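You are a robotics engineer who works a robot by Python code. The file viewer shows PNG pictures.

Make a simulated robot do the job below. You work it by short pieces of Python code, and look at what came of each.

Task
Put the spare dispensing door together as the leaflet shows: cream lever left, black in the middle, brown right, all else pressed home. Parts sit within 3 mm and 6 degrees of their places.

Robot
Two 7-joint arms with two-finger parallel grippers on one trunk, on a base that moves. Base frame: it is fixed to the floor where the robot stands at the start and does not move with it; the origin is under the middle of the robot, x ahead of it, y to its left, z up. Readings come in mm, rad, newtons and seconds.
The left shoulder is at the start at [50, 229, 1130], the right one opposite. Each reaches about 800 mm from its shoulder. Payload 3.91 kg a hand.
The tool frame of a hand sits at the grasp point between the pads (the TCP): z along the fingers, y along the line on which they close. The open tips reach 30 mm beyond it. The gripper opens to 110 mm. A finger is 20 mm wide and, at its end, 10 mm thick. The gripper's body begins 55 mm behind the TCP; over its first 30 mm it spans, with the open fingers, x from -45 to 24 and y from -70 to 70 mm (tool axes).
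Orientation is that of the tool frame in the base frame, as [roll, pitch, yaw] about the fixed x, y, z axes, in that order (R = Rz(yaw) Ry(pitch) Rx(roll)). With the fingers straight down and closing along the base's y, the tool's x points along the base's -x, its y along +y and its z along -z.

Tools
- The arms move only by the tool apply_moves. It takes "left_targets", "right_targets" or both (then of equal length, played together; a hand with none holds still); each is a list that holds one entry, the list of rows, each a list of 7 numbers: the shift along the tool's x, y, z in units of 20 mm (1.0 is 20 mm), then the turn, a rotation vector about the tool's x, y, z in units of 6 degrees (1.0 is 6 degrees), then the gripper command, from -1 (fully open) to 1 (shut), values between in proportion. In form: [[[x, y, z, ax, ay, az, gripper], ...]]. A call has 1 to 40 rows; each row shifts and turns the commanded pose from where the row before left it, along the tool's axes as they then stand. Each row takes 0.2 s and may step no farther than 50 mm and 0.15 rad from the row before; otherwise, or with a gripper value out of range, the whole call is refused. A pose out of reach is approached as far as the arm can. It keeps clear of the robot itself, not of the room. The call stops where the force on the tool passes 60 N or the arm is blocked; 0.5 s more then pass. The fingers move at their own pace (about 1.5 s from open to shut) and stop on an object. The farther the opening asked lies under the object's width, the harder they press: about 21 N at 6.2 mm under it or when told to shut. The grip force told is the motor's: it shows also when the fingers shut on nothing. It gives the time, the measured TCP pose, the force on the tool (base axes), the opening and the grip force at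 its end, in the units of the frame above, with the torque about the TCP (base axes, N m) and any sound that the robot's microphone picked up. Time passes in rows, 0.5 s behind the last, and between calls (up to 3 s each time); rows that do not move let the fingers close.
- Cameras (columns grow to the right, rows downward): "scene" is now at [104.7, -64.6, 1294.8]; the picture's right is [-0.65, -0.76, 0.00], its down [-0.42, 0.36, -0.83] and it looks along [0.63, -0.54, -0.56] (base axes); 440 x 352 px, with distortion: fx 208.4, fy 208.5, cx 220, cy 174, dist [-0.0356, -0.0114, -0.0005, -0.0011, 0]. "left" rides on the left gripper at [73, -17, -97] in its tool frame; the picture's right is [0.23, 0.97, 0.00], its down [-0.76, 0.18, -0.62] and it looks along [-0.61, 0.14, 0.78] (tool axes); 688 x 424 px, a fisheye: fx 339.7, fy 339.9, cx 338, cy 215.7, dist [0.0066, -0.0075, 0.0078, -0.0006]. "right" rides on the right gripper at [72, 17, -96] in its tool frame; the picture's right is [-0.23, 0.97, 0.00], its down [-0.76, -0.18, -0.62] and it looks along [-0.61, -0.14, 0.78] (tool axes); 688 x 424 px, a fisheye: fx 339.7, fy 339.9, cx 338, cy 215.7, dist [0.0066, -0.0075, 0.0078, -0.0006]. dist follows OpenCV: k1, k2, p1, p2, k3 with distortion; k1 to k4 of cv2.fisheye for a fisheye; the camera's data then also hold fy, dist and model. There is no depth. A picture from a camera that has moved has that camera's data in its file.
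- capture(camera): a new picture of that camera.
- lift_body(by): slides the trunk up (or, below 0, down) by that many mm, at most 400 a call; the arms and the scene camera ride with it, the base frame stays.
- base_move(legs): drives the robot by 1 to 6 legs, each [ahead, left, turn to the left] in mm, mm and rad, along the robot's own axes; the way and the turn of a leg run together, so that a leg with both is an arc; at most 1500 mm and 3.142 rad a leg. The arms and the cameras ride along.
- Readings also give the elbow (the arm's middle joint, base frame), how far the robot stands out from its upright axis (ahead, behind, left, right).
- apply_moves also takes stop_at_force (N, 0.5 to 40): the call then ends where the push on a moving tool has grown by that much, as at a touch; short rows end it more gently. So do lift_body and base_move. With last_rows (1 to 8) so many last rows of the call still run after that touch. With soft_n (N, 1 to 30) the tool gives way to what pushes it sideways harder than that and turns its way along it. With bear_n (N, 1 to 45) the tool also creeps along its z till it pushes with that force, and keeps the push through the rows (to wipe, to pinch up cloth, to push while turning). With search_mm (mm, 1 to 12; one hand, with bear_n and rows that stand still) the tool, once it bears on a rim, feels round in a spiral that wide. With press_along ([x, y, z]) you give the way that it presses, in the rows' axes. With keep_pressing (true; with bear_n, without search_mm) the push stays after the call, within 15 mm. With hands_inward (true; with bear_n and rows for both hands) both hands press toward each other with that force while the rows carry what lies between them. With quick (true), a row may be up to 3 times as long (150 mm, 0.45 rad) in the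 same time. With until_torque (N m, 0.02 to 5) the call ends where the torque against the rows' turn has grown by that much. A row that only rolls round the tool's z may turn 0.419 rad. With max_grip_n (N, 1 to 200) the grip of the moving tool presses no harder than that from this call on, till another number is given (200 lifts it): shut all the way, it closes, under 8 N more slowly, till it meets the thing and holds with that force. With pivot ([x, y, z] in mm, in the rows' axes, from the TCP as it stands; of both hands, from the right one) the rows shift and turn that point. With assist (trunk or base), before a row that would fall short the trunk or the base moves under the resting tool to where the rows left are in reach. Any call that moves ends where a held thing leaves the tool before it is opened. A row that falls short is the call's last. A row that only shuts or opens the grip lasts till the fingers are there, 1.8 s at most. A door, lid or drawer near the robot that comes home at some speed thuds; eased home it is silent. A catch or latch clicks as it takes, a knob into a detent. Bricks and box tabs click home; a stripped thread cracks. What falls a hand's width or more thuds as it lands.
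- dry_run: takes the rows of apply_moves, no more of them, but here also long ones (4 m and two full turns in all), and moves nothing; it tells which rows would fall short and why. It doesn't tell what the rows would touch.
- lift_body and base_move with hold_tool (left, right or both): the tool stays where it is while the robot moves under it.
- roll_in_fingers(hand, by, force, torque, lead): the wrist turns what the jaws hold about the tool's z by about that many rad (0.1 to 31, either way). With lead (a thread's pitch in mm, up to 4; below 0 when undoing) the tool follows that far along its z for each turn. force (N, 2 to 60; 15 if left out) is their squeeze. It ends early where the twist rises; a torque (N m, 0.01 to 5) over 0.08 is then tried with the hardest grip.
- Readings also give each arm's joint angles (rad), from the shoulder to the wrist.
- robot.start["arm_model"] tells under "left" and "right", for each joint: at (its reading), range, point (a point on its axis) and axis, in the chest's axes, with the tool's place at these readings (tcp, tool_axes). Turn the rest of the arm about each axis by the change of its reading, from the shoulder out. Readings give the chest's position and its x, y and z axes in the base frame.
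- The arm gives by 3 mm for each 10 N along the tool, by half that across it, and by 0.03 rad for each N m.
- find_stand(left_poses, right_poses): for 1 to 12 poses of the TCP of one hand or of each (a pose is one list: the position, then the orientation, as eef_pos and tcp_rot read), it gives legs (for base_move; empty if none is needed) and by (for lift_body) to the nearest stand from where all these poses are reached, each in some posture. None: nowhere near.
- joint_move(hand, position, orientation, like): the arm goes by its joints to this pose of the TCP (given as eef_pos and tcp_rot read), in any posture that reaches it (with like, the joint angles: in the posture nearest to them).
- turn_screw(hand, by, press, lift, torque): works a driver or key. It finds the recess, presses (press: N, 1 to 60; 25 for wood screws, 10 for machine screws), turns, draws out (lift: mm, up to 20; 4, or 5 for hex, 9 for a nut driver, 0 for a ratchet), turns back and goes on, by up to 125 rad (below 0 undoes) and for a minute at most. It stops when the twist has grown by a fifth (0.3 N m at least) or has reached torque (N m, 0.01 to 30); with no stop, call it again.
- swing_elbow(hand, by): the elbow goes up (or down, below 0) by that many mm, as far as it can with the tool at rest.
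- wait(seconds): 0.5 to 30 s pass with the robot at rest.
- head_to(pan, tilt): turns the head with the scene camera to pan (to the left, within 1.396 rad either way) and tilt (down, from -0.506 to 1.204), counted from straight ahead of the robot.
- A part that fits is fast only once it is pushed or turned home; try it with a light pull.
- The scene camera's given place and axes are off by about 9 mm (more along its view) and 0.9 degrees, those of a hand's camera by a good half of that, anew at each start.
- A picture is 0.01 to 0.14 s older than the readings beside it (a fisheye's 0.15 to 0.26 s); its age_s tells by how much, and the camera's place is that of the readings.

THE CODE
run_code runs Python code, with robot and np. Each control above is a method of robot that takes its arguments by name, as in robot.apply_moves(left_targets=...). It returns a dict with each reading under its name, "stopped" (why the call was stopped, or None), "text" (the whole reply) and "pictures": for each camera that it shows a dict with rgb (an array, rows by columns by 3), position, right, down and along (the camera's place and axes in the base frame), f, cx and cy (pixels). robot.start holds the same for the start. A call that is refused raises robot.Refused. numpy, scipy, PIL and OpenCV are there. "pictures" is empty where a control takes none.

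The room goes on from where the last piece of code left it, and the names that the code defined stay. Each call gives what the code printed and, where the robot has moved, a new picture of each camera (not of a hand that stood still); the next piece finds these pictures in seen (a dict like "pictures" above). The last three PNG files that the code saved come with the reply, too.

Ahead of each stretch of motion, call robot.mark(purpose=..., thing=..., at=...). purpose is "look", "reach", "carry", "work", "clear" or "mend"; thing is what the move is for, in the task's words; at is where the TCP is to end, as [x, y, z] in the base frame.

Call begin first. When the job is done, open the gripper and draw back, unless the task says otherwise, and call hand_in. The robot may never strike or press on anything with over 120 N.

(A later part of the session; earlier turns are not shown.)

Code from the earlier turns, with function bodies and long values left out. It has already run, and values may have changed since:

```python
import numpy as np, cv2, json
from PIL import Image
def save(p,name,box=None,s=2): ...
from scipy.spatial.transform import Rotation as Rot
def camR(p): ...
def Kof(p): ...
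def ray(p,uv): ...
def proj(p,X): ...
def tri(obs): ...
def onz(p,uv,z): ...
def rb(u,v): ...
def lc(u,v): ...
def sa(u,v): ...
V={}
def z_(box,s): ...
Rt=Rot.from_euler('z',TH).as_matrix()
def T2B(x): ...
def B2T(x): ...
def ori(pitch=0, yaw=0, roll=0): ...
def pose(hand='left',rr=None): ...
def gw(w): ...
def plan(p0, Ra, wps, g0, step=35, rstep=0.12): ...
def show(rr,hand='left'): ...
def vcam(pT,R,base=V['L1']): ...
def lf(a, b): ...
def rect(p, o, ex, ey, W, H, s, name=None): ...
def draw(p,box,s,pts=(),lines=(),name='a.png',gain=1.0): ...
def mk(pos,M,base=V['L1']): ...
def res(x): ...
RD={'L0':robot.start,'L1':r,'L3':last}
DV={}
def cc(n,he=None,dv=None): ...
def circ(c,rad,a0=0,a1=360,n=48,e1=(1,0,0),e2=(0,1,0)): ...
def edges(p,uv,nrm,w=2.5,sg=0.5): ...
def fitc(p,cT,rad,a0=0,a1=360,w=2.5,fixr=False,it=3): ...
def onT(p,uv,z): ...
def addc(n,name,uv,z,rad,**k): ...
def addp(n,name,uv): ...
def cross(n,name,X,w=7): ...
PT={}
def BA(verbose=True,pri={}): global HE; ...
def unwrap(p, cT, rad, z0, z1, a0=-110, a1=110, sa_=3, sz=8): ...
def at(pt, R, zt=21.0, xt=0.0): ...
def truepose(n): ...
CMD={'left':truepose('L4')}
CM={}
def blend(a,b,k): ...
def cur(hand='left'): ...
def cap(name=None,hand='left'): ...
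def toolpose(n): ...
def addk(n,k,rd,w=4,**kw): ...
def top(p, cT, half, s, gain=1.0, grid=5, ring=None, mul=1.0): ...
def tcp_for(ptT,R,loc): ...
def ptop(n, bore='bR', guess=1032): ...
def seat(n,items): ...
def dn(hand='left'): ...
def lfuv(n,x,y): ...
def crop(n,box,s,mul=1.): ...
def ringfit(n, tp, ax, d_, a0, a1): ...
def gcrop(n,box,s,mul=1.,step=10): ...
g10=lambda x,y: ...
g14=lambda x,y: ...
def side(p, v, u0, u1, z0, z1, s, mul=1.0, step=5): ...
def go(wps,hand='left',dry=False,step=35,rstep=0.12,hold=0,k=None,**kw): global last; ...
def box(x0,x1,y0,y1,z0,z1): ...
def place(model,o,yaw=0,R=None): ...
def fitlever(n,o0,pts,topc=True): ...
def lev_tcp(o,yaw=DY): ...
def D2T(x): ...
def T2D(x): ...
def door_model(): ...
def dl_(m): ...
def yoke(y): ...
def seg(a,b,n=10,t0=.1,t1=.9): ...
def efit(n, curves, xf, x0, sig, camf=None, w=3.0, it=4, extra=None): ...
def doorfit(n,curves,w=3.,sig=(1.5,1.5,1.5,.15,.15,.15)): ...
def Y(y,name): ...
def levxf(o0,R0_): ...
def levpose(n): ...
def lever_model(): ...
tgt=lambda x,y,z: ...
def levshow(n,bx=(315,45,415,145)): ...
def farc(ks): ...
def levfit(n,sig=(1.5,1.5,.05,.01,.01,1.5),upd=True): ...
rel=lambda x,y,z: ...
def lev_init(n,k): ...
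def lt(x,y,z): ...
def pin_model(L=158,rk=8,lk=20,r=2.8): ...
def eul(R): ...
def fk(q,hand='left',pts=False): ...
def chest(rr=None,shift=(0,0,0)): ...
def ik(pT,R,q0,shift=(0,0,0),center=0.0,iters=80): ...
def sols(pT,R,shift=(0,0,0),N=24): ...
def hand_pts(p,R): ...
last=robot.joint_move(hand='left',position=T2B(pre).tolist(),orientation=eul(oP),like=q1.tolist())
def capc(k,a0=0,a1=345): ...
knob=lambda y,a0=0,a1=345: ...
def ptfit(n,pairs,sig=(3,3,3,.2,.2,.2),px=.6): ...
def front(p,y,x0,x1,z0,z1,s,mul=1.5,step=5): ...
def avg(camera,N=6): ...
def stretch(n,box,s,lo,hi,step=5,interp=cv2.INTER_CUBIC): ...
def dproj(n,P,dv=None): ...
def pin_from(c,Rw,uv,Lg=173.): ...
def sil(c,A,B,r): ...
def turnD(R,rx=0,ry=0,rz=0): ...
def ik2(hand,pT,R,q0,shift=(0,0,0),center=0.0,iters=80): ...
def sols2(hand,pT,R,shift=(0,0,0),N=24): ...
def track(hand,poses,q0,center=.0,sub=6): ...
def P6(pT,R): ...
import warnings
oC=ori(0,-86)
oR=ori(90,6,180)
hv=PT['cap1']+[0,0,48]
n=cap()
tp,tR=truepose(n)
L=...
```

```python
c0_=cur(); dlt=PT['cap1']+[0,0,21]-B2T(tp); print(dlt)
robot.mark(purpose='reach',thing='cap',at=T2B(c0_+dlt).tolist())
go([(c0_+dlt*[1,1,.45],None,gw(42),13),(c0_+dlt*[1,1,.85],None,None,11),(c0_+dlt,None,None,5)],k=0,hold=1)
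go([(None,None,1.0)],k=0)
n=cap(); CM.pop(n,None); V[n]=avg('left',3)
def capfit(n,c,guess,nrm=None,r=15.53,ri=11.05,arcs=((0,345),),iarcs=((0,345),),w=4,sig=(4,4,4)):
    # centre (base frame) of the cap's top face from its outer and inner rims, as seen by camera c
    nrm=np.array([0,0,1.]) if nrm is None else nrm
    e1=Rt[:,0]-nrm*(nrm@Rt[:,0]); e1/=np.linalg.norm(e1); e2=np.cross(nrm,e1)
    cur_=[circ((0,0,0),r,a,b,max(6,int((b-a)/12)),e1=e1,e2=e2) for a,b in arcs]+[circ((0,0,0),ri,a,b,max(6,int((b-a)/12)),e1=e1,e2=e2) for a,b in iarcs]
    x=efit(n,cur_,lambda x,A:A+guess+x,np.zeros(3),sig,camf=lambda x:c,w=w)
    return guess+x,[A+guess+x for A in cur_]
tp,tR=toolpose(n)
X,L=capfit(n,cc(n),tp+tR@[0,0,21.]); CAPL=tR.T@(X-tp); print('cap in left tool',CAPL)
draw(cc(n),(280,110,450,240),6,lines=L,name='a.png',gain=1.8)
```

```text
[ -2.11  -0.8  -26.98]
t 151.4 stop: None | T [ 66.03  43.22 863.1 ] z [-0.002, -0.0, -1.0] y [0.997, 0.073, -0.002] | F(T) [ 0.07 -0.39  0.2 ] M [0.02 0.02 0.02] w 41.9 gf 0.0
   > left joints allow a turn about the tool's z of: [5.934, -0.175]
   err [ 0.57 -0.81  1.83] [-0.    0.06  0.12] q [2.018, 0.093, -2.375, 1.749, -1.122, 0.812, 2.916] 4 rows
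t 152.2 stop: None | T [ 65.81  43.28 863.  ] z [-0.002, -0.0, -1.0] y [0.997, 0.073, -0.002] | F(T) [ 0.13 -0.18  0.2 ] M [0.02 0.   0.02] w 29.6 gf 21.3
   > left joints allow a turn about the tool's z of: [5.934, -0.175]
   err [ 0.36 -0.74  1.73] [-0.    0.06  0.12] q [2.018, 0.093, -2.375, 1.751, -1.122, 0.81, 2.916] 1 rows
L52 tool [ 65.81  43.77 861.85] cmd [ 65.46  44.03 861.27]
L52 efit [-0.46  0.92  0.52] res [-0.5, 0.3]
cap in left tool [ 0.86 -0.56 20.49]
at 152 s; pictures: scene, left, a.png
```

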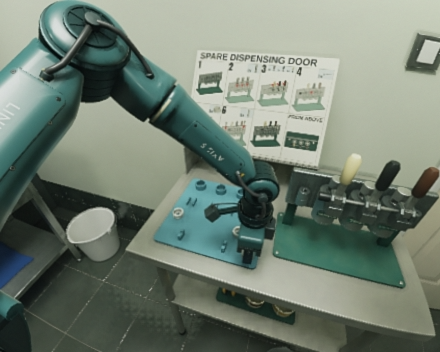

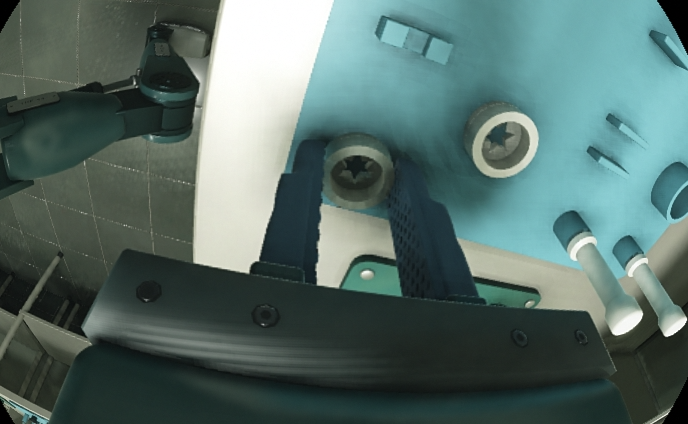

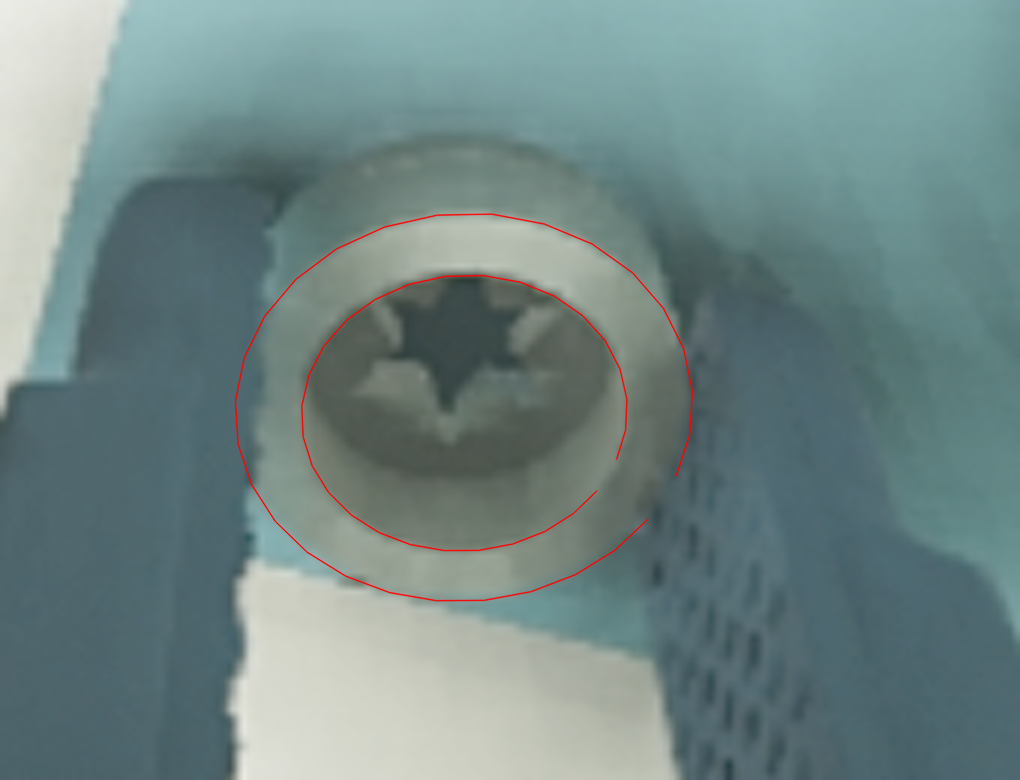

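```python
HO=np.array([85.,8.,906.])
tg=tcp_for(HO+[0,0,42],oC,CAPL)
robot.mark(purpose='carry',thing='cap',at=T2B(tg).tolist())
c0_=cur()
go([(c0_+[0,0,25],None,None,14),(c0_+[7,-14,75],None,None,28),(tg,None,None,22)])
n=cap(); CM.pop(n,None)
def hand_ptsR(p,R):
    b=[[x,y,z] for x in (-45,24) for y in (-70,70) for z in (-55,-85)]+[[x,y,30] for x in (-10,10) for y in (-65,65)]+[[x,y,z] for x in (50,100) for y in (-5,48) for z in (-80,-135)]+[[0,0,-190]]
    return B2T(p+np.array(b,float)@R.T)
stg=np.array([35.,-150.,905.])
qR=np.array(last['right_joint angles'])
for q0 in ([.4,.8,-1.1,2.2,2.3,.9,1.4],[.8,.9,-1.5,2.2,2.3,1.2,1.7],[0,.5,-.6,2.2,2.2,.7,1.2]):
    q,e,P_=ik2('right',stg,oR,q0); print(q,e,P_[3].round())
    cp,cA=chest()
    for t in np.linspace(0,1,9):
        p,R,PP,_=fk(qR+(q-qR)*t,'right',True); hp_=hand_ptsR(cp+cA@p,cA@R)
        print('   ',round(t,2),B2T(cp+cA@p).round(),'min',hp_.min(0).round(),'max',hp_.max(0).round(),'elbow',B2T(cp+cA@PP[3]).round())
```

```text
t 154.0 stop: None | T [ 87.62   7.81 968.8 ] z [-0.002, -0.0, -1.0] y [0.997, 0.073, -0.002] | F(T) [-0.44 -0.38  0.1 ] M [-0.03 -0.03 -0.03] w 29.6 gf 21.0
   > left joints allow a turn about the tool's z of: [5.934, -0.524]
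   err [2.   0.63 0.31] [-0.    0.06  0.12] q [2.147, 0.087, -2.196, 1.607, -0.929, 1.08, 2.798] 6 rows
L53 tool [ 87.63   7.91 968.91] cmd [ 86.2    7.36 968.58]
[ 0.12  0.88 -1.09  2.35  2.05  1.14  1.57] 1.500981195722e-10 [-259. -451.  923.]
    0.0 [   1. -464. 1224.] min [-100. -534. 1194.] max [  47. -393. 1414.] elbow [ -24. -197. 1279.]
    0.12 [ -43. -525. 1218.] min [-133. -596. 1169.] max [  24. -418. 1398.] elbow [   3. -233. 1214.]
    0.25 [ -77. -554. 1247.] min [-149. -621. 1181.] max [   6. -401. 1389.] elbow [  11. -268. 1145.]
    0.38 [ -78. -544. 1296.] min [-138. -595. 1224.] max [   5. -372. 1393.] elbow [  -1. -302. 1076.]
    0.5 [ -32. -494. 1331.] min [-105. -531. 1246.] max [  48. -316. 1400.] elbow [ -31. -334. 1013.]
    0.62 [  44. -412. 1313.] min [ -64. -472. 1199.] max [ 115. -252. 1383.] elbow [ -78. -365.  963.]
    0.75 [ 112. -315. 1221.] min [ -46. -386. 1091.] max [ 159. -203. 1276.] elbow [-135. -395.  929.]
    0.88 [ 120. -222. 1069.] min [ -54. -292.  978.] max [ 164. -133. 1119.] elbow [-198. -424.  916.]
    1.0 [  35. -150.  905.] min [-154. -229.  860.] max [  72.  -82. 1005.] elbow [-259. -451.  923.]
[ 0.6   0.95 -1.61  2.35  2.12  1.4   1.73] 3.520467365932985e-10 [-183. -462.  968.]
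    0.0 [   1. -464. 1224.] min [-100. -534. 1194.] max [  47. -393. 1414.] elbow [ -24. -197. 1279.]
    0.12 [ -54. -519. 1248.] min [-148. -591. 1199.] max [  12. -406. 1428.] elbow [  -3. -235. 1233.]
    0.25 [ -93. -533. 1301.] min [-171. -598. 1235.] max [ -10. -374. 1441.] elbow [   6. -271. 1182.]
    0.38 [ -94. -501. 1363.] min [-161. -547. 1291.] max [  -5. -331. 1465.] elbow [   3. -305. 1130.]
    0.5 [ -47. -430. 1398.] min [-121. -475. 1311.] max [  28. -250. 1468.] elbow [ -13. -339. 1079.]
    0.62 [  32. -337. 1371.] min [ -70. -400. 1255.] max [  85. -185. 1442.] elbow [ -41. -371. 1033.]
    0.75 [ 104. -244. 1264.] min [ -50. -316. 1119.] max [ 137. -139. 1321.] elbow [ -82. -403.  997.]
    0.88 [ 116. -177. 1091.] min [ -55. -247.  989.] max [ 152.  -91. 1132.] elbow [-130. -433.  974.]
    1.0 [  35. -150.  905.] min [-154. -229.  860.] max [  72.  -82. 1005.] elbow [-183. -462.  968.]
[-0.32  0.58 -0.58  2.35  2.03  0.73  1.32] 7.606422472561959e-10 [-363. -384.  874.]
    0.0 [   1. -464. 1224.] min [-100. -534. 1194.] max [  47. -393. 1414.] elbow [ -24. -197. 1279.]
    0.12 [ -26. -524. 1189.] min [-112. -596. 1140.] max [  39. -425. 1369.] elbow [   7. -222. 1197.]
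    0.25 [ -50. -563. 1193.] min [-118. -633. 1127.] max [  24. -420. 1331.] elbow [  13. -246. 1109.]
    0.38 [ -47. -570. 1222.] min [-112. -628. 1151.] max [  40. -405. 1320.] elbow [  -9. -271. 1024.]
    0.5 [  -5. -540. 1244.] min [ -88. -574. 1153.] max [  89. -359. 1311.] elbow [ -55. -294.  950.]
    0.62 [  63. -471. 1226.] min [ -52. -525. 1114.] max [ 139. -302. 1288.] elbow [-121. -317.  893.]
    0.75 [ 119. -373. 1148.] min [ -40. -442. 1044.] max [ 180. -248. 1192.] elbow [-200. -340.  861.]
    0.88 [ 117. -260. 1026.] min [ -52. -332.  952.] max [ 168. -166. 1091.] elbow [-283. -362.  854.]
    1.0 [  35. -150.  905.] min [-154. -229.  860.] max [  72.  -82. 1005.] elbow [-363. -384.  874.]
at 154 s; pictures: scene, left
```

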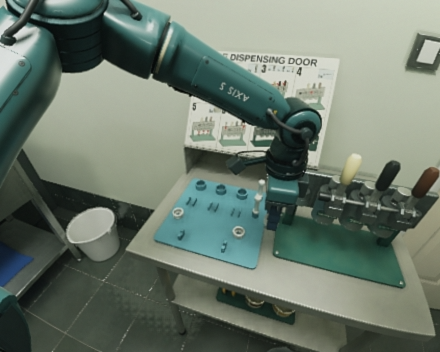

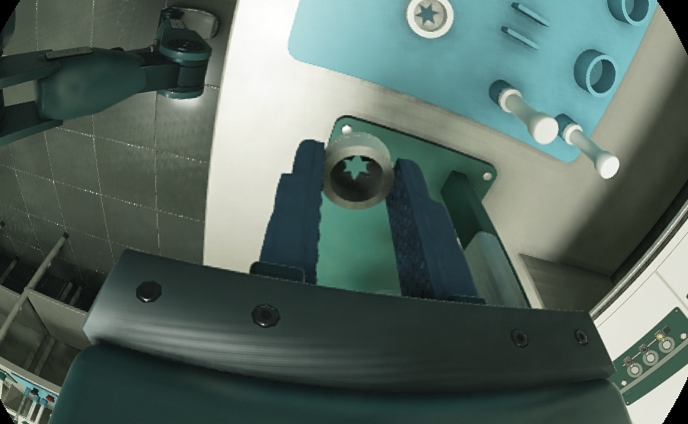

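```python
CMD['right']=pose('right'); print(B2T(CMD['right'][0]),(Rt.T@CMD['right'][1]).round(2))
hoR=tcp_for(HO-[0,0,13],oR,(0,0,22)); print(hoR)
paths={}
for sg in (1,-1):
    W=[((20,-470,1130),ori(15,5,sg*25)),((45,-450,1030),ori(42,12,sg*75)),((65,-380,945),ori(70,14,sg*130)),((62,-270,905),ori(87,10,sg*172)),((58,-170,898),ori(90,6,180))]
    paths[sg]=W
    o_=track('right',[(cur('right'),CMD['right'][1])]+W+[(hoR,oR)],qR,center=.08,sub=10)
    print(sg)
    for (q,e,P_),w in zip(o_,W+[(hoR,oR)]):
        hp_=hand_ptsR(T2B(w[0]),w[1]); print('    ',q,round(e,4),'elbow',P_[3].round(),'min',hp_.min(0).round(),'max',hp_.max(0).round())
    go([(a,b,gw(50)) for a,b in W]+[(hoR,oR,None)],hand='right',dry=True,step=45,rstep=.145)
```

```text
[   1.61 -463.5  1223.2 ] [[-1.   -0.01 -0.  ]
 [-0.01  1.    0.  ]
 [ 0.    0.   -1.  ]]
[ 63.12   5.7  893.  ]
1
     [ 2.26 -0.21  1.66  1.81  1.16  1.5   1.95] 0.0 elbow [ -58. -175. 1326.] min [-107. -553. 1092.] max [  70. -392. 1314.]
     [ 2.31 -0.04  1.98  2.11  1.71  1.32  2.22] 0.0 elbow [ -62. -225. 1336.] min [ -85. -531.  964.] max [ 111. -351. 1171.]
     [2.26 0.39 2.49 2.25 2.17 1.46 2.42] 0.0 elbow [ -66. -349. 1298.] min [-108. -474.  882.] max [ 119. -316. 1086.]
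     [1.82 0.07 2.57 2.34 2.79 2.01 3.  ] 0.4841 elbow [   7. -253. 1193.] min [-125. -359.  854.] max [ 103. -200. 1018.]
     [ 1.9  -0.02  2.57  2.51  2.86  2.01  3.  ] 0.8281 elbow [   3. -224. 1216.] min [-131. -249.  853.] max [  95. -102.  998.]
     [ 2.26 -0.4   2.57  2.51  2.86  1.76  3.  ] 1.31 elbow [ -64. -110. 1304.] min [-126.  -73.  848.] max [100.  73. 993.]
32 rows; right hand would fall short: row 29, 30, 31, 32 (row 29: joint 1, 2 at its end (1 is at the shoulder); short by 7.0 mm and 0.0 rad; another posture of the arm reaches the last pose; with assist the robot looks for a place from which the rows are in reach)
-1
     [ 2.32 -0.2   1.72  1.81  1.11  1.45  1.1 ] 0.0 elbow [ -70. -177. 1339.] min [-122. -545. 1092.] max [  77. -388. 1314.]
     [ 2.38 -0.01  2.03  2.11  1.67  1.25 -0.4 ] 0.0 elbow [ -75. -235. 1350.] min [ -79. -568.  964.] max [ 114. -406. 1171.]
     [ 2.08  0.19  2.4   2.25  2.29  1.68 -1.95] 0.0 elbow [ -25. -291. 1267.] min [-108. -513.  882.] max [ 103. -313. 1055.]
     [ 1.75 -0.07  2.57  2.32  2.86  2.01 -2.74] 0.2916 elbow [  11. -209. 1171.] min [-125. -356.  854.] max [ 103. -200. 1012.]
     [ 1.86 -0.22  2.57  2.45  2.86  2.01 -3.  ] 0.5791 elbow [  -0. -163. 1203.] min [-131. -249.  853.] max [  95. -102.  998.]
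     [ 2.19 -0.4   2.57  2.51  2.86  1.75 -3.  ] 1.1315 elbow [ -53. -109. 1287.] min [-126.  -73.  848.] max [100.  73. 993.]
33 rows; right hand would fall short: row 24, 25, 26, 27, 28, 29, 30, 31, 32, 33 (row 24: joint 3, 5, 6 at its end (1 is at the shoulder); short by 7.0 mm and 0.052 rad; another posture of the arm reaches the last pose; with assist the robot looks for a place from which the rows are in reach)
at 154 s; pictures: scene
```

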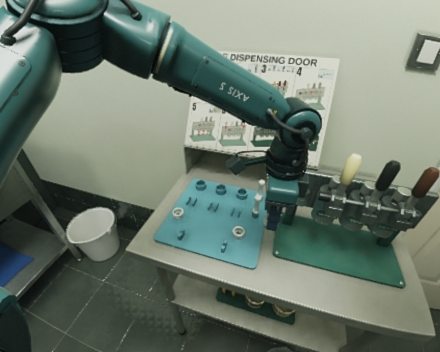

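```python
cp,cA=chest()
for tgt,R in (((30,-400,940),ori(90,6,180)),((20,-360,930),ori(90,6,180)),((20,-380,940),ori(80,15,180))):
  for q0 in ([.1,1.2,-.9,2.2,2.1,1.,1.8],[-.3,.9,-.3,2.2,2.2,.7,1.4]):
    q,e,P_=ik2('right',tgt,R,q0); print(tgt,q,round(e,4),P_[3].round())
    for t in np.linspace(0,1,11)[3:]:
        p,Rq,PP,_=fk(qR+(q-qR)*t,'right',True); hp_=hand_ptsR(cp+cA@p,cA@Rq)
        print('   ',round(t,2),B2T(cp+cA@p).round(),'min',hp_.min(0).round(),'max',hp_.max(0).round(),'elbow',B2T(cp+cA@PP[3]).round())
    o_=track('right',[(tgt,R),((55,-250,900),oR),((58,-120,895),oR),(hoR,oR)],q,center=.05,sub=10)
    for q_,e,P_ in o_: print('      ->',q_,round(e,4),P_[3].round())
p=robot.capture(camera='right')['pictures']['right']; save(p,'a.png',s=2)
```

```text
(30, -400, 940) [-0.11  1.84 -0.96  2.22  1.83  1.15  2.72] 0.0 [-274. -527. 1196.]
    0.3 [-179. -599. 1260.] min [-239. -639. 1189.] max [ -63. -433. 1372.] elbow [ -22. -366. 1101.]
    0.4 [-188. -580. 1324.] min [-239. -618. 1256.] max [ -42. -419. 1417.] elbow [ -63. -414. 1058.]
    0.5 [-148. -537. 1375.] min [-181. -597. 1245.] max [  -6. -396. 1443.] elbow [-115. -456. 1033.]
    0.6 [ -68. -482. 1383.] min [-122. -552. 1220.] max [  24. -378. 1446.] elbow [-172. -490. 1031.]
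    0.7 [  23. -429. 1330.] min [ -81. -500. 1146.] max [  81. -337. 1375.] elbow [-223. -514. 1052.]
    0.8 [  86. -393. 1218.] min [ -67. -461. 1050.] max [ 112. -317. 1252.] elbow [-261. -529. 1090.]
    0.9 [  92. -383. 1075.] min [ -75. -459.  975.] max [ 127. -315. 1119.] elbow [-279. -534. 1142.]
    1.0 [  30. -400.  940.] min [-159. -479.  895.] max [  67. -332. 1040.] elbow [-274. -527. 1196.]
      -> [-0.    1.21 -0.89  2.3   2.02  0.99  1.96] 0.0 [-281. -509. 1009.]
      -> [ 0.11  0.71 -1.02  2.24  2.06  1.06  1.48] 0.0 [-257. -413.  889.]
      -> [ 0.17  0.27 -1.12  2.01  1.98  1.12  1.28] 0.0 [-236. -288.  834.]
(30, -400, 940) [-1.04  0.91  0.53  2.22  1.49  0.29  2.61] 0.0 [-442. -477. 1026.]
    0.3 [-143. -624. 1093.] min [-183. -682. 1022.] max [  -4. -466. 1198.] elbow [ -19. -292. 1009.]
    0.4 [-181. -648. 1126.] min [-217. -691. 1051.] max [ -27. -480. 1207.] elbow [ -75. -323.  938.]
    0.5 [-180. -652. 1176.] min [-233. -683. 1073.] max [ -48. -489. 1248.] elbow [-149. -353.  891.]
    0.6 [-136. -635. 1214.] min [-204. -685. 1082.] max [ -30. -482. 1281.] elbow [-230. -382.  873.]
    0.7 [ -64. -597. 1214.] min [-180. -661. 1051.] max [  12. -471. 1266.] elbow [-309. -409.  883.]
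    0.8 [   8. -542. 1162.] min [-156. -613. 1015.] max [  63. -443. 1195.] elbow [-374. -434.  917.]
    0.9 [  48. -474. 1063.] min [-123. -544.  977.] max [  91. -391. 1119.] elbow [-419. -457.  968.]
    1.0 [  30. -400.  940.] min [-159. -479.  895.] max [  67. -332. 1040.] elbow [-442. -477. 1026.]
      -> [-0.47  0.81 -0.25  2.3   2.04  0.56  1.65] 0.0 [-375. -446.  931.]
      -> [-0.19  0.49 -0.67  2.24  2.03  0.76  1.28] 0.0 [-333. -359.  855.]
      -> [-0.06  0.13 -0.9   2.01  1.88  0.87  1.17] 0.0 [-301. -248.  822.]
(20, -360, 930) [-0.13  1.74 -0.94  2.3   1.85  1.17  2.54] 0.0 [-276. -532. 1166.]
    0.3 [-172. -594. 1254.] min [-230. -638. 1183.] max [ -58. -427. 1366.] elbow [ -18. -358. 1098.]
    0.4 [-181. -576. 1315.] min [-230. -610. 1246.] max [ -40. -413. 1409.] elbow [ -57. -405. 1052.]
    0.5 [-142. -533. 1364.] min [-174. -590. 1242.] max [  -6. -385. 1433.] elbow [-108. -446. 1025.]
    0.6 [ -66. -477. 1371.] min [-123. -546. 1215.] max [  23. -364. 1436.] elbow [-163. -480. 1018.]
    0.7 [  20. -420. 1319.] min [ -85. -492. 1139.] max [  80. -323. 1368.] elbow [-214. -507. 1034.]
    0.8 [  80. -376. 1209.] min [ -76. -445. 1042.] max [ 110. -295. 1245.] elbow [-254. -524. 1067.]
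    0.9 [  84. -355. 1066.] min [ -83. -428.  967.] max [ 117. -287. 1110.] elbow [-276. -533. 1114.]
    1.0 [  20. -360.  930.] min [-169. -439.  885.] max [  57. -292. 1030.] elbow [-276. -532. 1166.]
      -> [-0.01  1.21 -0.88  2.3   2.02  0.99  1.95] 0.0 [-281. -508. 1009.]
      -> [ 0.1   0.71 -1.01  2.24  2.06  1.06  1.48] 0.0 [-258. -412.  888.]
      -> [ 0.17  0.27 -1.12  2.01  1.98  1.12  1.28] 0.0 [-237. -287.  834.]
(20, -360, 930) [-0.98  0.85  0.39  2.3   1.66  0.31  2.3 ] 0.0 [-448. -463. 1005.]
    0.3 [-128. -620. 1102.] min [-164. -682. 1032.] max [  -1. -461. 1211.] elbow [ -16. -285. 1014.]
    0.4 [-160. -642. 1132.] min [-196. -690. 1060.] max [ -18. -470. 1217.] elbow [ -67. -314.  943.]
    0.5 [-154. -644. 1176.] min [-206. -672. 1075.] max [ -33. -477. 1247.] elbow [-138. -343.  893.]
    0.6 [-109. -622. 1206.] min [-183. -671. 1086.] max [  -5. -463. 1274.] elbow [-217. -370.  870.]
    0.7 [ -41. -579. 1199.] min [-161. -643. 1047.] max [  33. -446. 1252.] elbow [-296. -396.  874.]
    0.8 [  22. -517. 1142.] min [-143. -588. 1005.] max [  79. -415. 1176.] elbow [-365. -421.  902.]
    0.9 [  50. -442. 1044.] min [-121. -512.  963.] max [  95. -355. 1104.] elbow [-417. -443.  948.]
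    1.0 [  20. -360.  930.] min [-169. -439.  885.] max [  57. -292. 1030.] elbow [-448. -463. 1005.]
      -> [-0.48  0.81 -0.25  2.3   2.04  0.56  1.65] 0.0 [-376. -446.  930.]
      -> [-0.19  0.49 -0.67  2.24  2.03  0.76  1.28] 0.0 [-334. -358.  855.]
      -> [-0.06  0.13 -0.9   2.01  1.88  0.86  1.17] 0.0 [-302. -248.  822.]
(20, -380, 940) [-0.04  1.97 -1.01  2.27  1.74  0.94  2.83] 0.0 [-278. -516. 1236.]
    0.3 [-206. -600. 1279.] min [-266. -633. 1208.] max [ -80. -437. 1391.] elbow [ -27. -376. 1108.]
    0.4 [-216. -570. 1354.] min [-265. -616. 1272.] max [ -60. -416. 1442.] elbow [ -70. -426. 1068.]
    0.5 [-169. -514. 1412.] min [-199. -579. 1263.] max [ -24. -393. 1477.] elbow [-125. -468. 1048.]
    0.6 [ -78. -447. 1419.] min [-136. -518. 1248.] max [  10. -353. 1472.] elbow [-182. -501. 1051.]
    0.7 [  22. -389. 1356.] min [ -85. -461. 1166.] max [  72. -314. 1388.] elbow [-233. -523. 1077.]
    0.8 [  89. -354. 1231.] min [ -67. -438. 1073.] max [ 119. -285. 1271.] elbow [-270. -533. 1121.]
    0.9 [  91. -352. 1077.] min [ -76. -444.  994.] max [ 138. -281. 1143.] elbow [-286. -531. 1177.]
    1.0 [  20. -380.  940.] min [-161. -471.  905.] max [  67. -309. 1062.] elbow [-278. -516. 1236.]
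      -> [ 0.03  1.22 -0.93  2.3   2.02  1.01  1.96] 0.0 [-277. -510. 1012.]
      -> [ 0.13  0.72 -1.05  2.24  2.07  1.08  1.49] 0.0 [-252. -415.  891.]
      -> [ 0.19  0.28 -1.14  2.01  1.99  1.14  1.29] 0.0 [-231. -290.  835.]
(20, -380, 940) [-1.08  0.87  0.68  2.28  2.21 -0.06  1.93] 0.0 [-453. -471. 1029.]
    0.3 [-120. -653. 1067.] min [-156. -719.  998.] max [ -11. -496. 1183.] elbow [ -21. -289. 1005.]
    0.4 [-160. -688. 1096.] min [-201. -742. 1025.] max [ -41. -515. 1184.] elbow [ -78. -319.  933.]
    0.5 [-161. -699. 1147.] min [-217. -734. 1046.] max [ -52. -529. 1214.] elbow [-153. -349.  886.]
    0.6 [-119. -682. 1188.] min [-208. -731. 1072.] max [ -24. -521. 1252.] elbow [-237. -377.  868.]
    0.7 [ -47. -637. 1191.] min [-183. -701. 1061.] max [  16. -502. 1238.] elbow [-317. -404.  880.]
    0.8 [  22. -566. 1141.] min [-147. -637. 1036.] max [  81. -463. 1180.] elbow [-384. -429.  916.]
    0.9 [  52. -477. 1047.] min [-132. -547.  976.] max [  92. -396. 1132.] elbow [-431. -451.  969.]
    1.0 [  20. -380.  940.] min [-161. -471.  905.] max [  67. -309. 1062.] elbow [-453. -471. 1029.]
      -> [-0.48  0.8  -0.24  2.3   2.04  0.55  1.65] 0.0 [-377. -445.  929.]
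      -> [-0.2   0.48 -0.67  2.24  2.03  0.75  1.28] 0.0 [-334. -358.  854.]
      -> [-0.06  0.13 -0.9   2.01  1.88  0.86  1.17] 0.0 [-302. -247.  822.]
at 154 s; pictures: a.png
```

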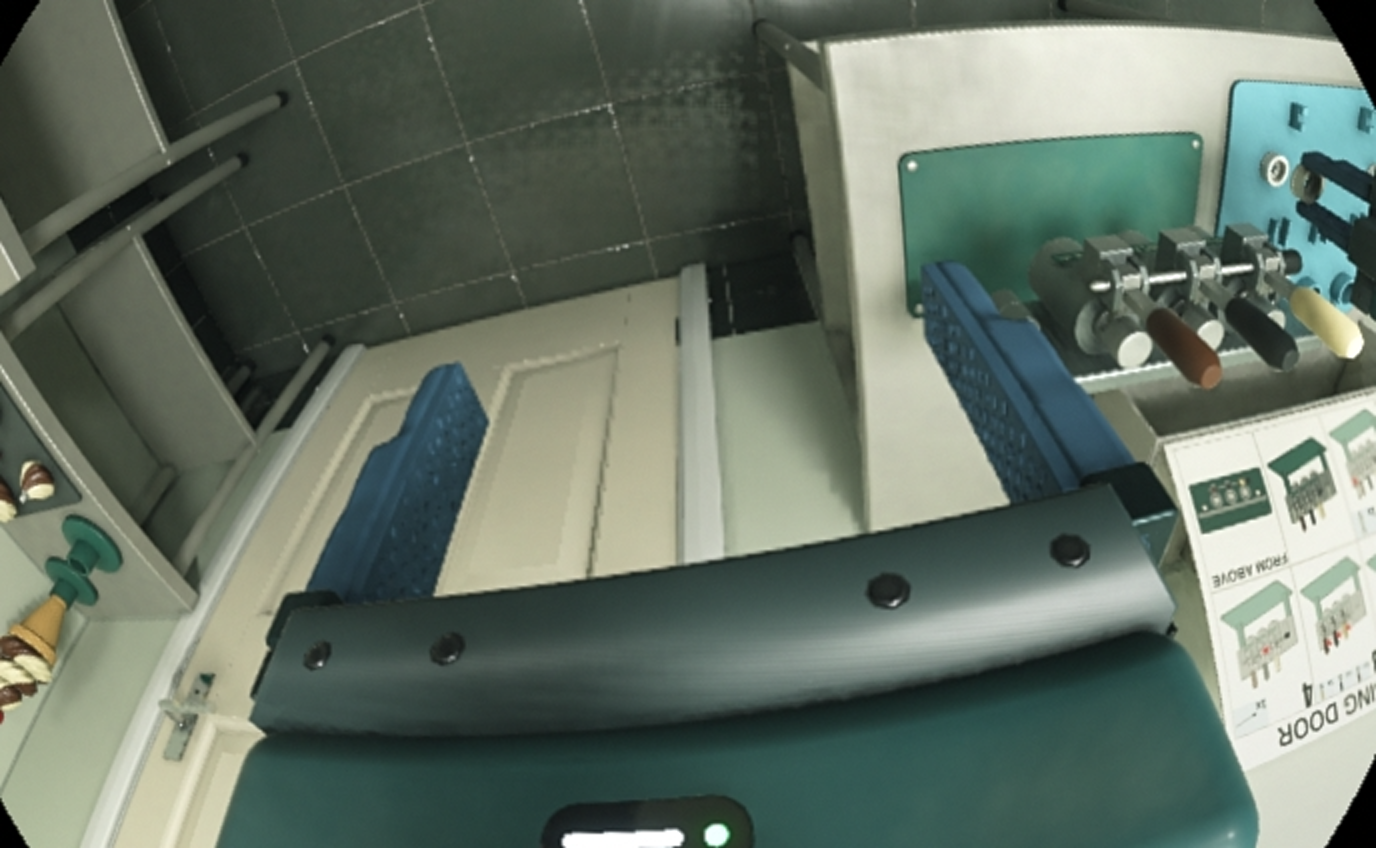

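```python
tgt=np.array([25.,-375.,925.])
q,e,P_=ik2('right',tgt,oR,[-.45,1.35,-.45,2.26,1.9,.8,2.4]); print(q,e,P_[3].round())
mx=[]
for t in np.linspace(0,1,21):
    p,Rq,PP,_=fk(qR+(q-qR)*t,'right',True); hp_=hand_ptsR(cp+cA@p,cA@Rq); mx.append(np.r_[hp_.min(0),hp_.max(0)])
mx=np.array(mx); print(mx[:,:3].min(0),mx[:,3:].max(0))
robot.mark(purpose='reach',thing='cap',at=T2B(hoR).tolist())
P=P6(tgt,oR); print(P,np.abs(Rot.from_euler('xyz',P[3:]).as_matrix()-oR).max())
last=robot.joint_move(hand='right',position=P[:3],orientation=P[3:],like=[float(x) for x in q])
show(last,'right'); print(last['right_joint angles'],B2T(last['right_elbow'])); show(last,'left')
CMD['right']=blend((T2B(tgt),oR),pose('right'),.5)
go([((50,-260,900),oR,gw(52)),((56,-130,895),oR,None),(hoR,oR,None)],hand='right',dry=True)
```

```text
[-0.67  1.9  -0.53  2.25  1.9   1.35  2.66] 1.1853121625875e-09 [-223. -519. 1192.]
[-251.6  -655.08  880.02] [ 114.19 -307.23 1413.68]
[372.060002285019, -910.7171241311911, 925.0, 3.066312408709453, -1.5707963267948963, 0.0] 1.8041124150158794e-16
t 159.5 stop: None | T [  24.96 -375.7   924.7 ] z [0.995, 0.104, 0.004] y [0.104, -0.995, -0.001] | F(T) [ 0.4  -0.54  0.2 ] M [ 0.   -0.01  0.02] w 110.0 gf 0.1
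[-0.548, 1.864, -0.614, 2.255, 1.88, 1.302, 2.653] [-237.87 -523.24 1188.9 ]
t 159.5 stop: None | T [ 87.66   8.13 968.6 ] z [-0.001, -0.002, -1.0] y [0.997, 0.073, -0.002] | F(T) [1.21 0.63 0.4 ] M [-0.02  0.04 -0.01] w 29.6 gf 21.0
12 rows; every row is in reach
at 160 s; pictures: scene, right
```

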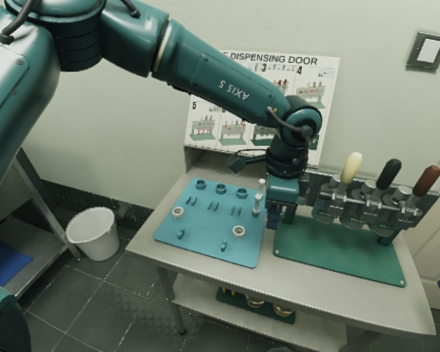

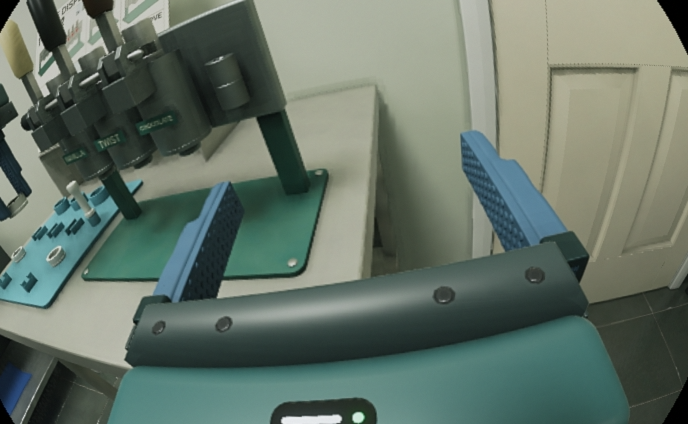

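```python
pr=avg('right',4); p,R=pose('right')
print(R.T@(pr['position']-p),R.T@camR(pr))
CP1=np.array([72.,17.2,-96.]); CP1=R.T@(pr['position']-p); CR1=R.T@camR(pr)
st=robot.start['pictures']['right']; p_,R_=pose('right',robot.start); print(R_.T@(st['position']-p_),R_.T@camR(st))
HER=np.zeros(6); NR=[0]
def capR(N=4):
    name='R%d'%NR[0]; NR[0]+=1; V[name]=avg('right',N); RD[name]=last
    p,R=toolpose(name); print(name,'tool',B2T(p),'cmd',cur('right')); return name
_tpL=toolpose; _ccL=cc
def toolpose(n):
    if n[0]!='R': return _tpL(n)
    c=V[n]; R=camR(c)@CR1.T; return blend((c['position']-R@CP1,R),pose('right',RD[n]),.5)
def cc(n,he=None,dv=None):
    if n[0]!='R': return _ccL(n,he,dv)
    he=HER if he is None else he; dv=DV.get(n,np.zeros(6)) if dv is None else dv
    p,R=toolpose(n); p=p+dv[:3]; R=Rot.from_rotvec(np.radians(dv[3:])).as_matrix()@R
    return mk(p+R@(CP1+he[:3]),R@Rot.from_rotvec(np.radians(he[3:6])).as_matrix()@CR1,V[n])
print([k for k in V if k[0]=='R'])
NR[0]=10
r=capR()
go([((42,-300,906),oR,gw(52)),((50,-228,899),oR,None)],hand='right',step=30,hold=1)
r=capR()
def doorlines():
    L=[T2B(D2T(m)) for y in (60,0,-60) for m in box(-49,-22,y-12,y+12,-22,0)]+[T2B(D2T(circ((0,y,z),25,90,270))) for z in (-75,) for y in (60,0,-60)]+[T2B(D2T(circ((0,y,-84),11,60,300))) for y in (60,0,-60)]
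    L+=[T2B(D2T(np.vstack([seg(a,b,12,0,1) for a,b in (((25,143,18),(25,143,-77)),((25,143,-77),(25,-143,-77)),((25,-143,-77),(25,-143,18)))])))]
    return L
for m,nm in (('R10','a.png'),('R11','b.png')): draw(cc(m),(0,0,688,330),2,lines=doorlines(),pts=[T2B(PT[k]) for k in ('scrFL','scrBL','cap2','plugF','plugB')],name=nm,gain=1.4)
```

```text
[ 71.87  17.77 -96.06] [[-0.23 -0.76 -0.61]
 [ 0.97 -0.18 -0.14]
 [ 0.   -0.62  0.78]]
[ 71.11  16.6  -96.88] [[-0.23 -0.76 -0.61]
 [ 0.97 -0.18 -0.14]
 [ 0.   -0.62  0.78]]
['R0', 'R1', 'R2']
R10 tool [  24.97 -375.7   924.7 ] cmd [  24.98 -375.35  924.85]
t 161.3 stop: None | T [  49.66 -228.2   899.3 ] z [0.995, 0.1, -0.005] y [0.1, -0.995, 0.005] | F(T) [0.5 0.6 0.3] M [0.01 0.01 0.02] w 52.2 gf 0.0
   > right joints allow a turn about the tool's z of: [2.443, -4.887]
   err [-0.34 -0.2   0.3 ] [-0.31  0.24 -0.25] q [-0.267, 0.993, -0.583, 2.314, 2.019, 0.84, 1.742] 7 rows
R11 tool [  49.63 -227.91  899.14] cmd [  49.87 -228.07  899.11]
at 161 s; pictures: scene, right, a.png, b.png
```

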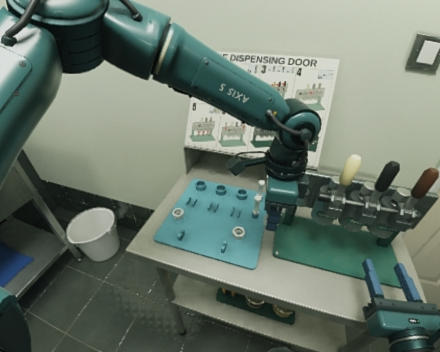

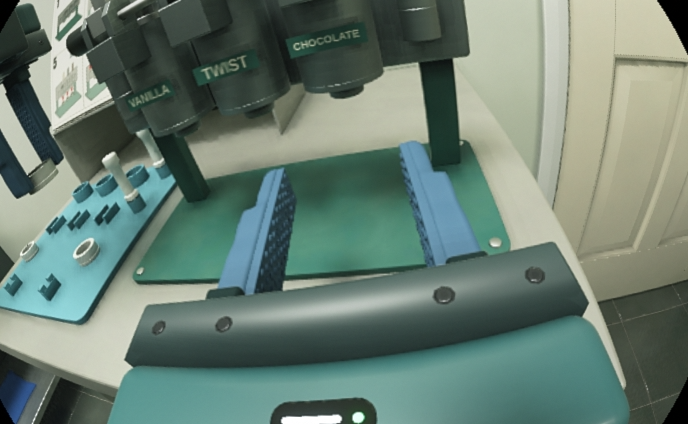

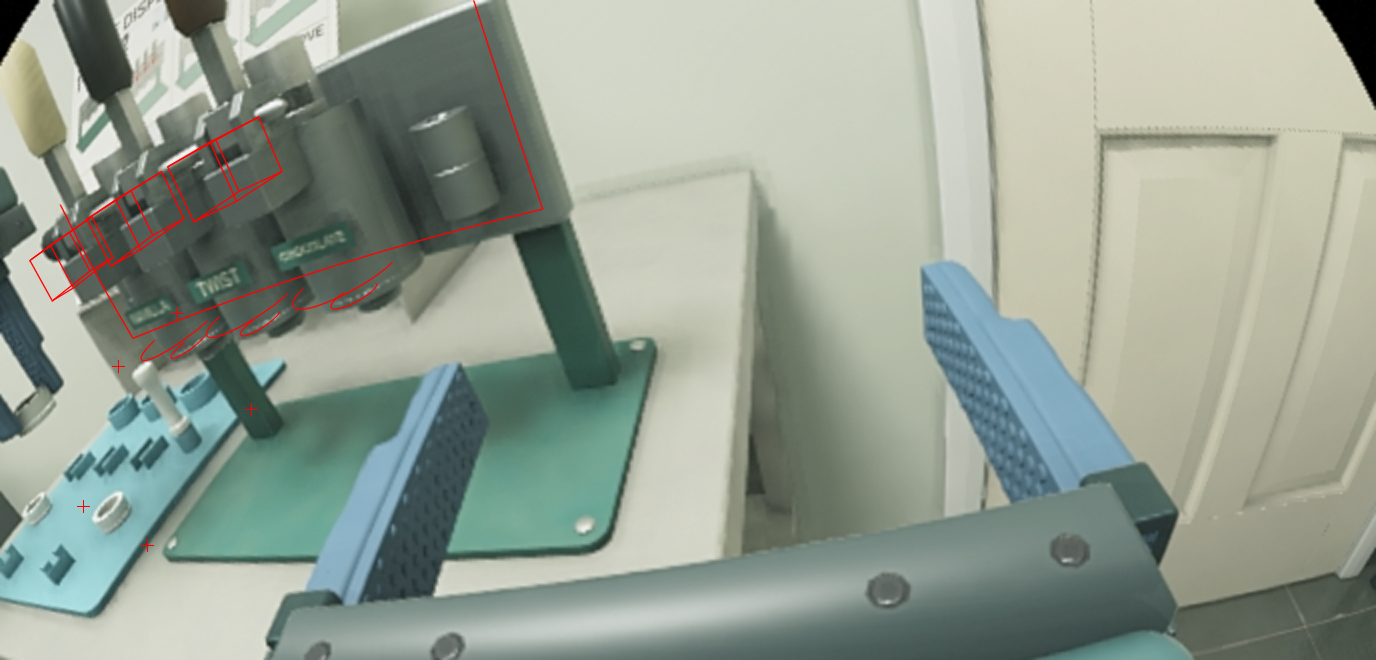

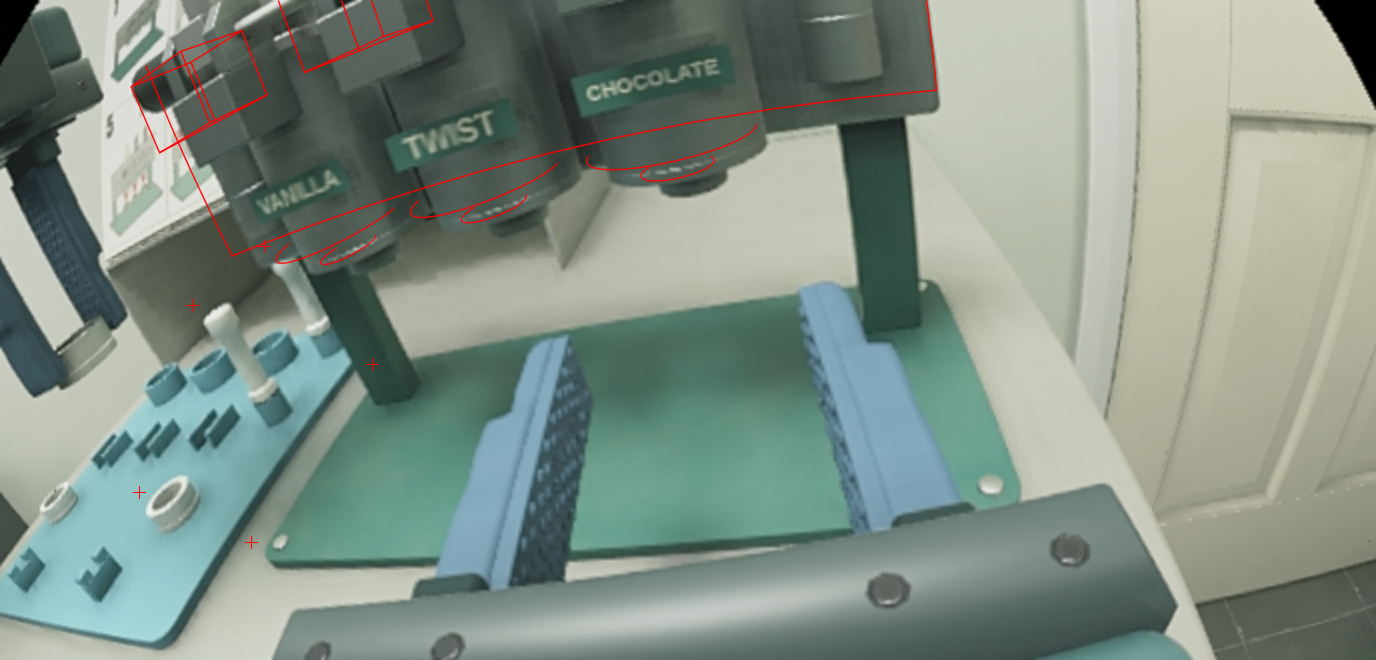

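```python
Image.fromarray(gcrop('R11',(0,100,230,330),5,1.2)).save('a.png')
Image.fromarray(gcrop('R11',(60,0,400,150),4,1.9)).save('b.png')
Image.fromarray(gcrop('R10',(0,0,340,310),4,1.6)).save('c.png')
print({k:PT[k] for k in ('scrFL','scrBL','cap2','cap3','plugF','plugB','hL','hR','pR','pM')})
```

```text
{'scrFL': array([ 96.01, -22.39, 825.69]), 'scrBL': array([226.  , -23.4 , 826.02]), 'cap2': array([119.84,  80.11, 840.48]), 'cap3': array([134.25, 261.83, 840.4 ]), 'plugF': array([196.24,  48.84, 900.35]), 'plugB': array([266.55,  47.52, 899.49]), 'hL': array([163.51, -50.83, 978.84]), 'hR': array([ 161.86, -275.23,  979.7 ]), 'pR': array([ 148.93, -223.01, 1033.49]), 'pM': array([ 149.48, -162.84, 1033.1 ])}
at 161 s; pictures: a.png, b.png, c.png
```

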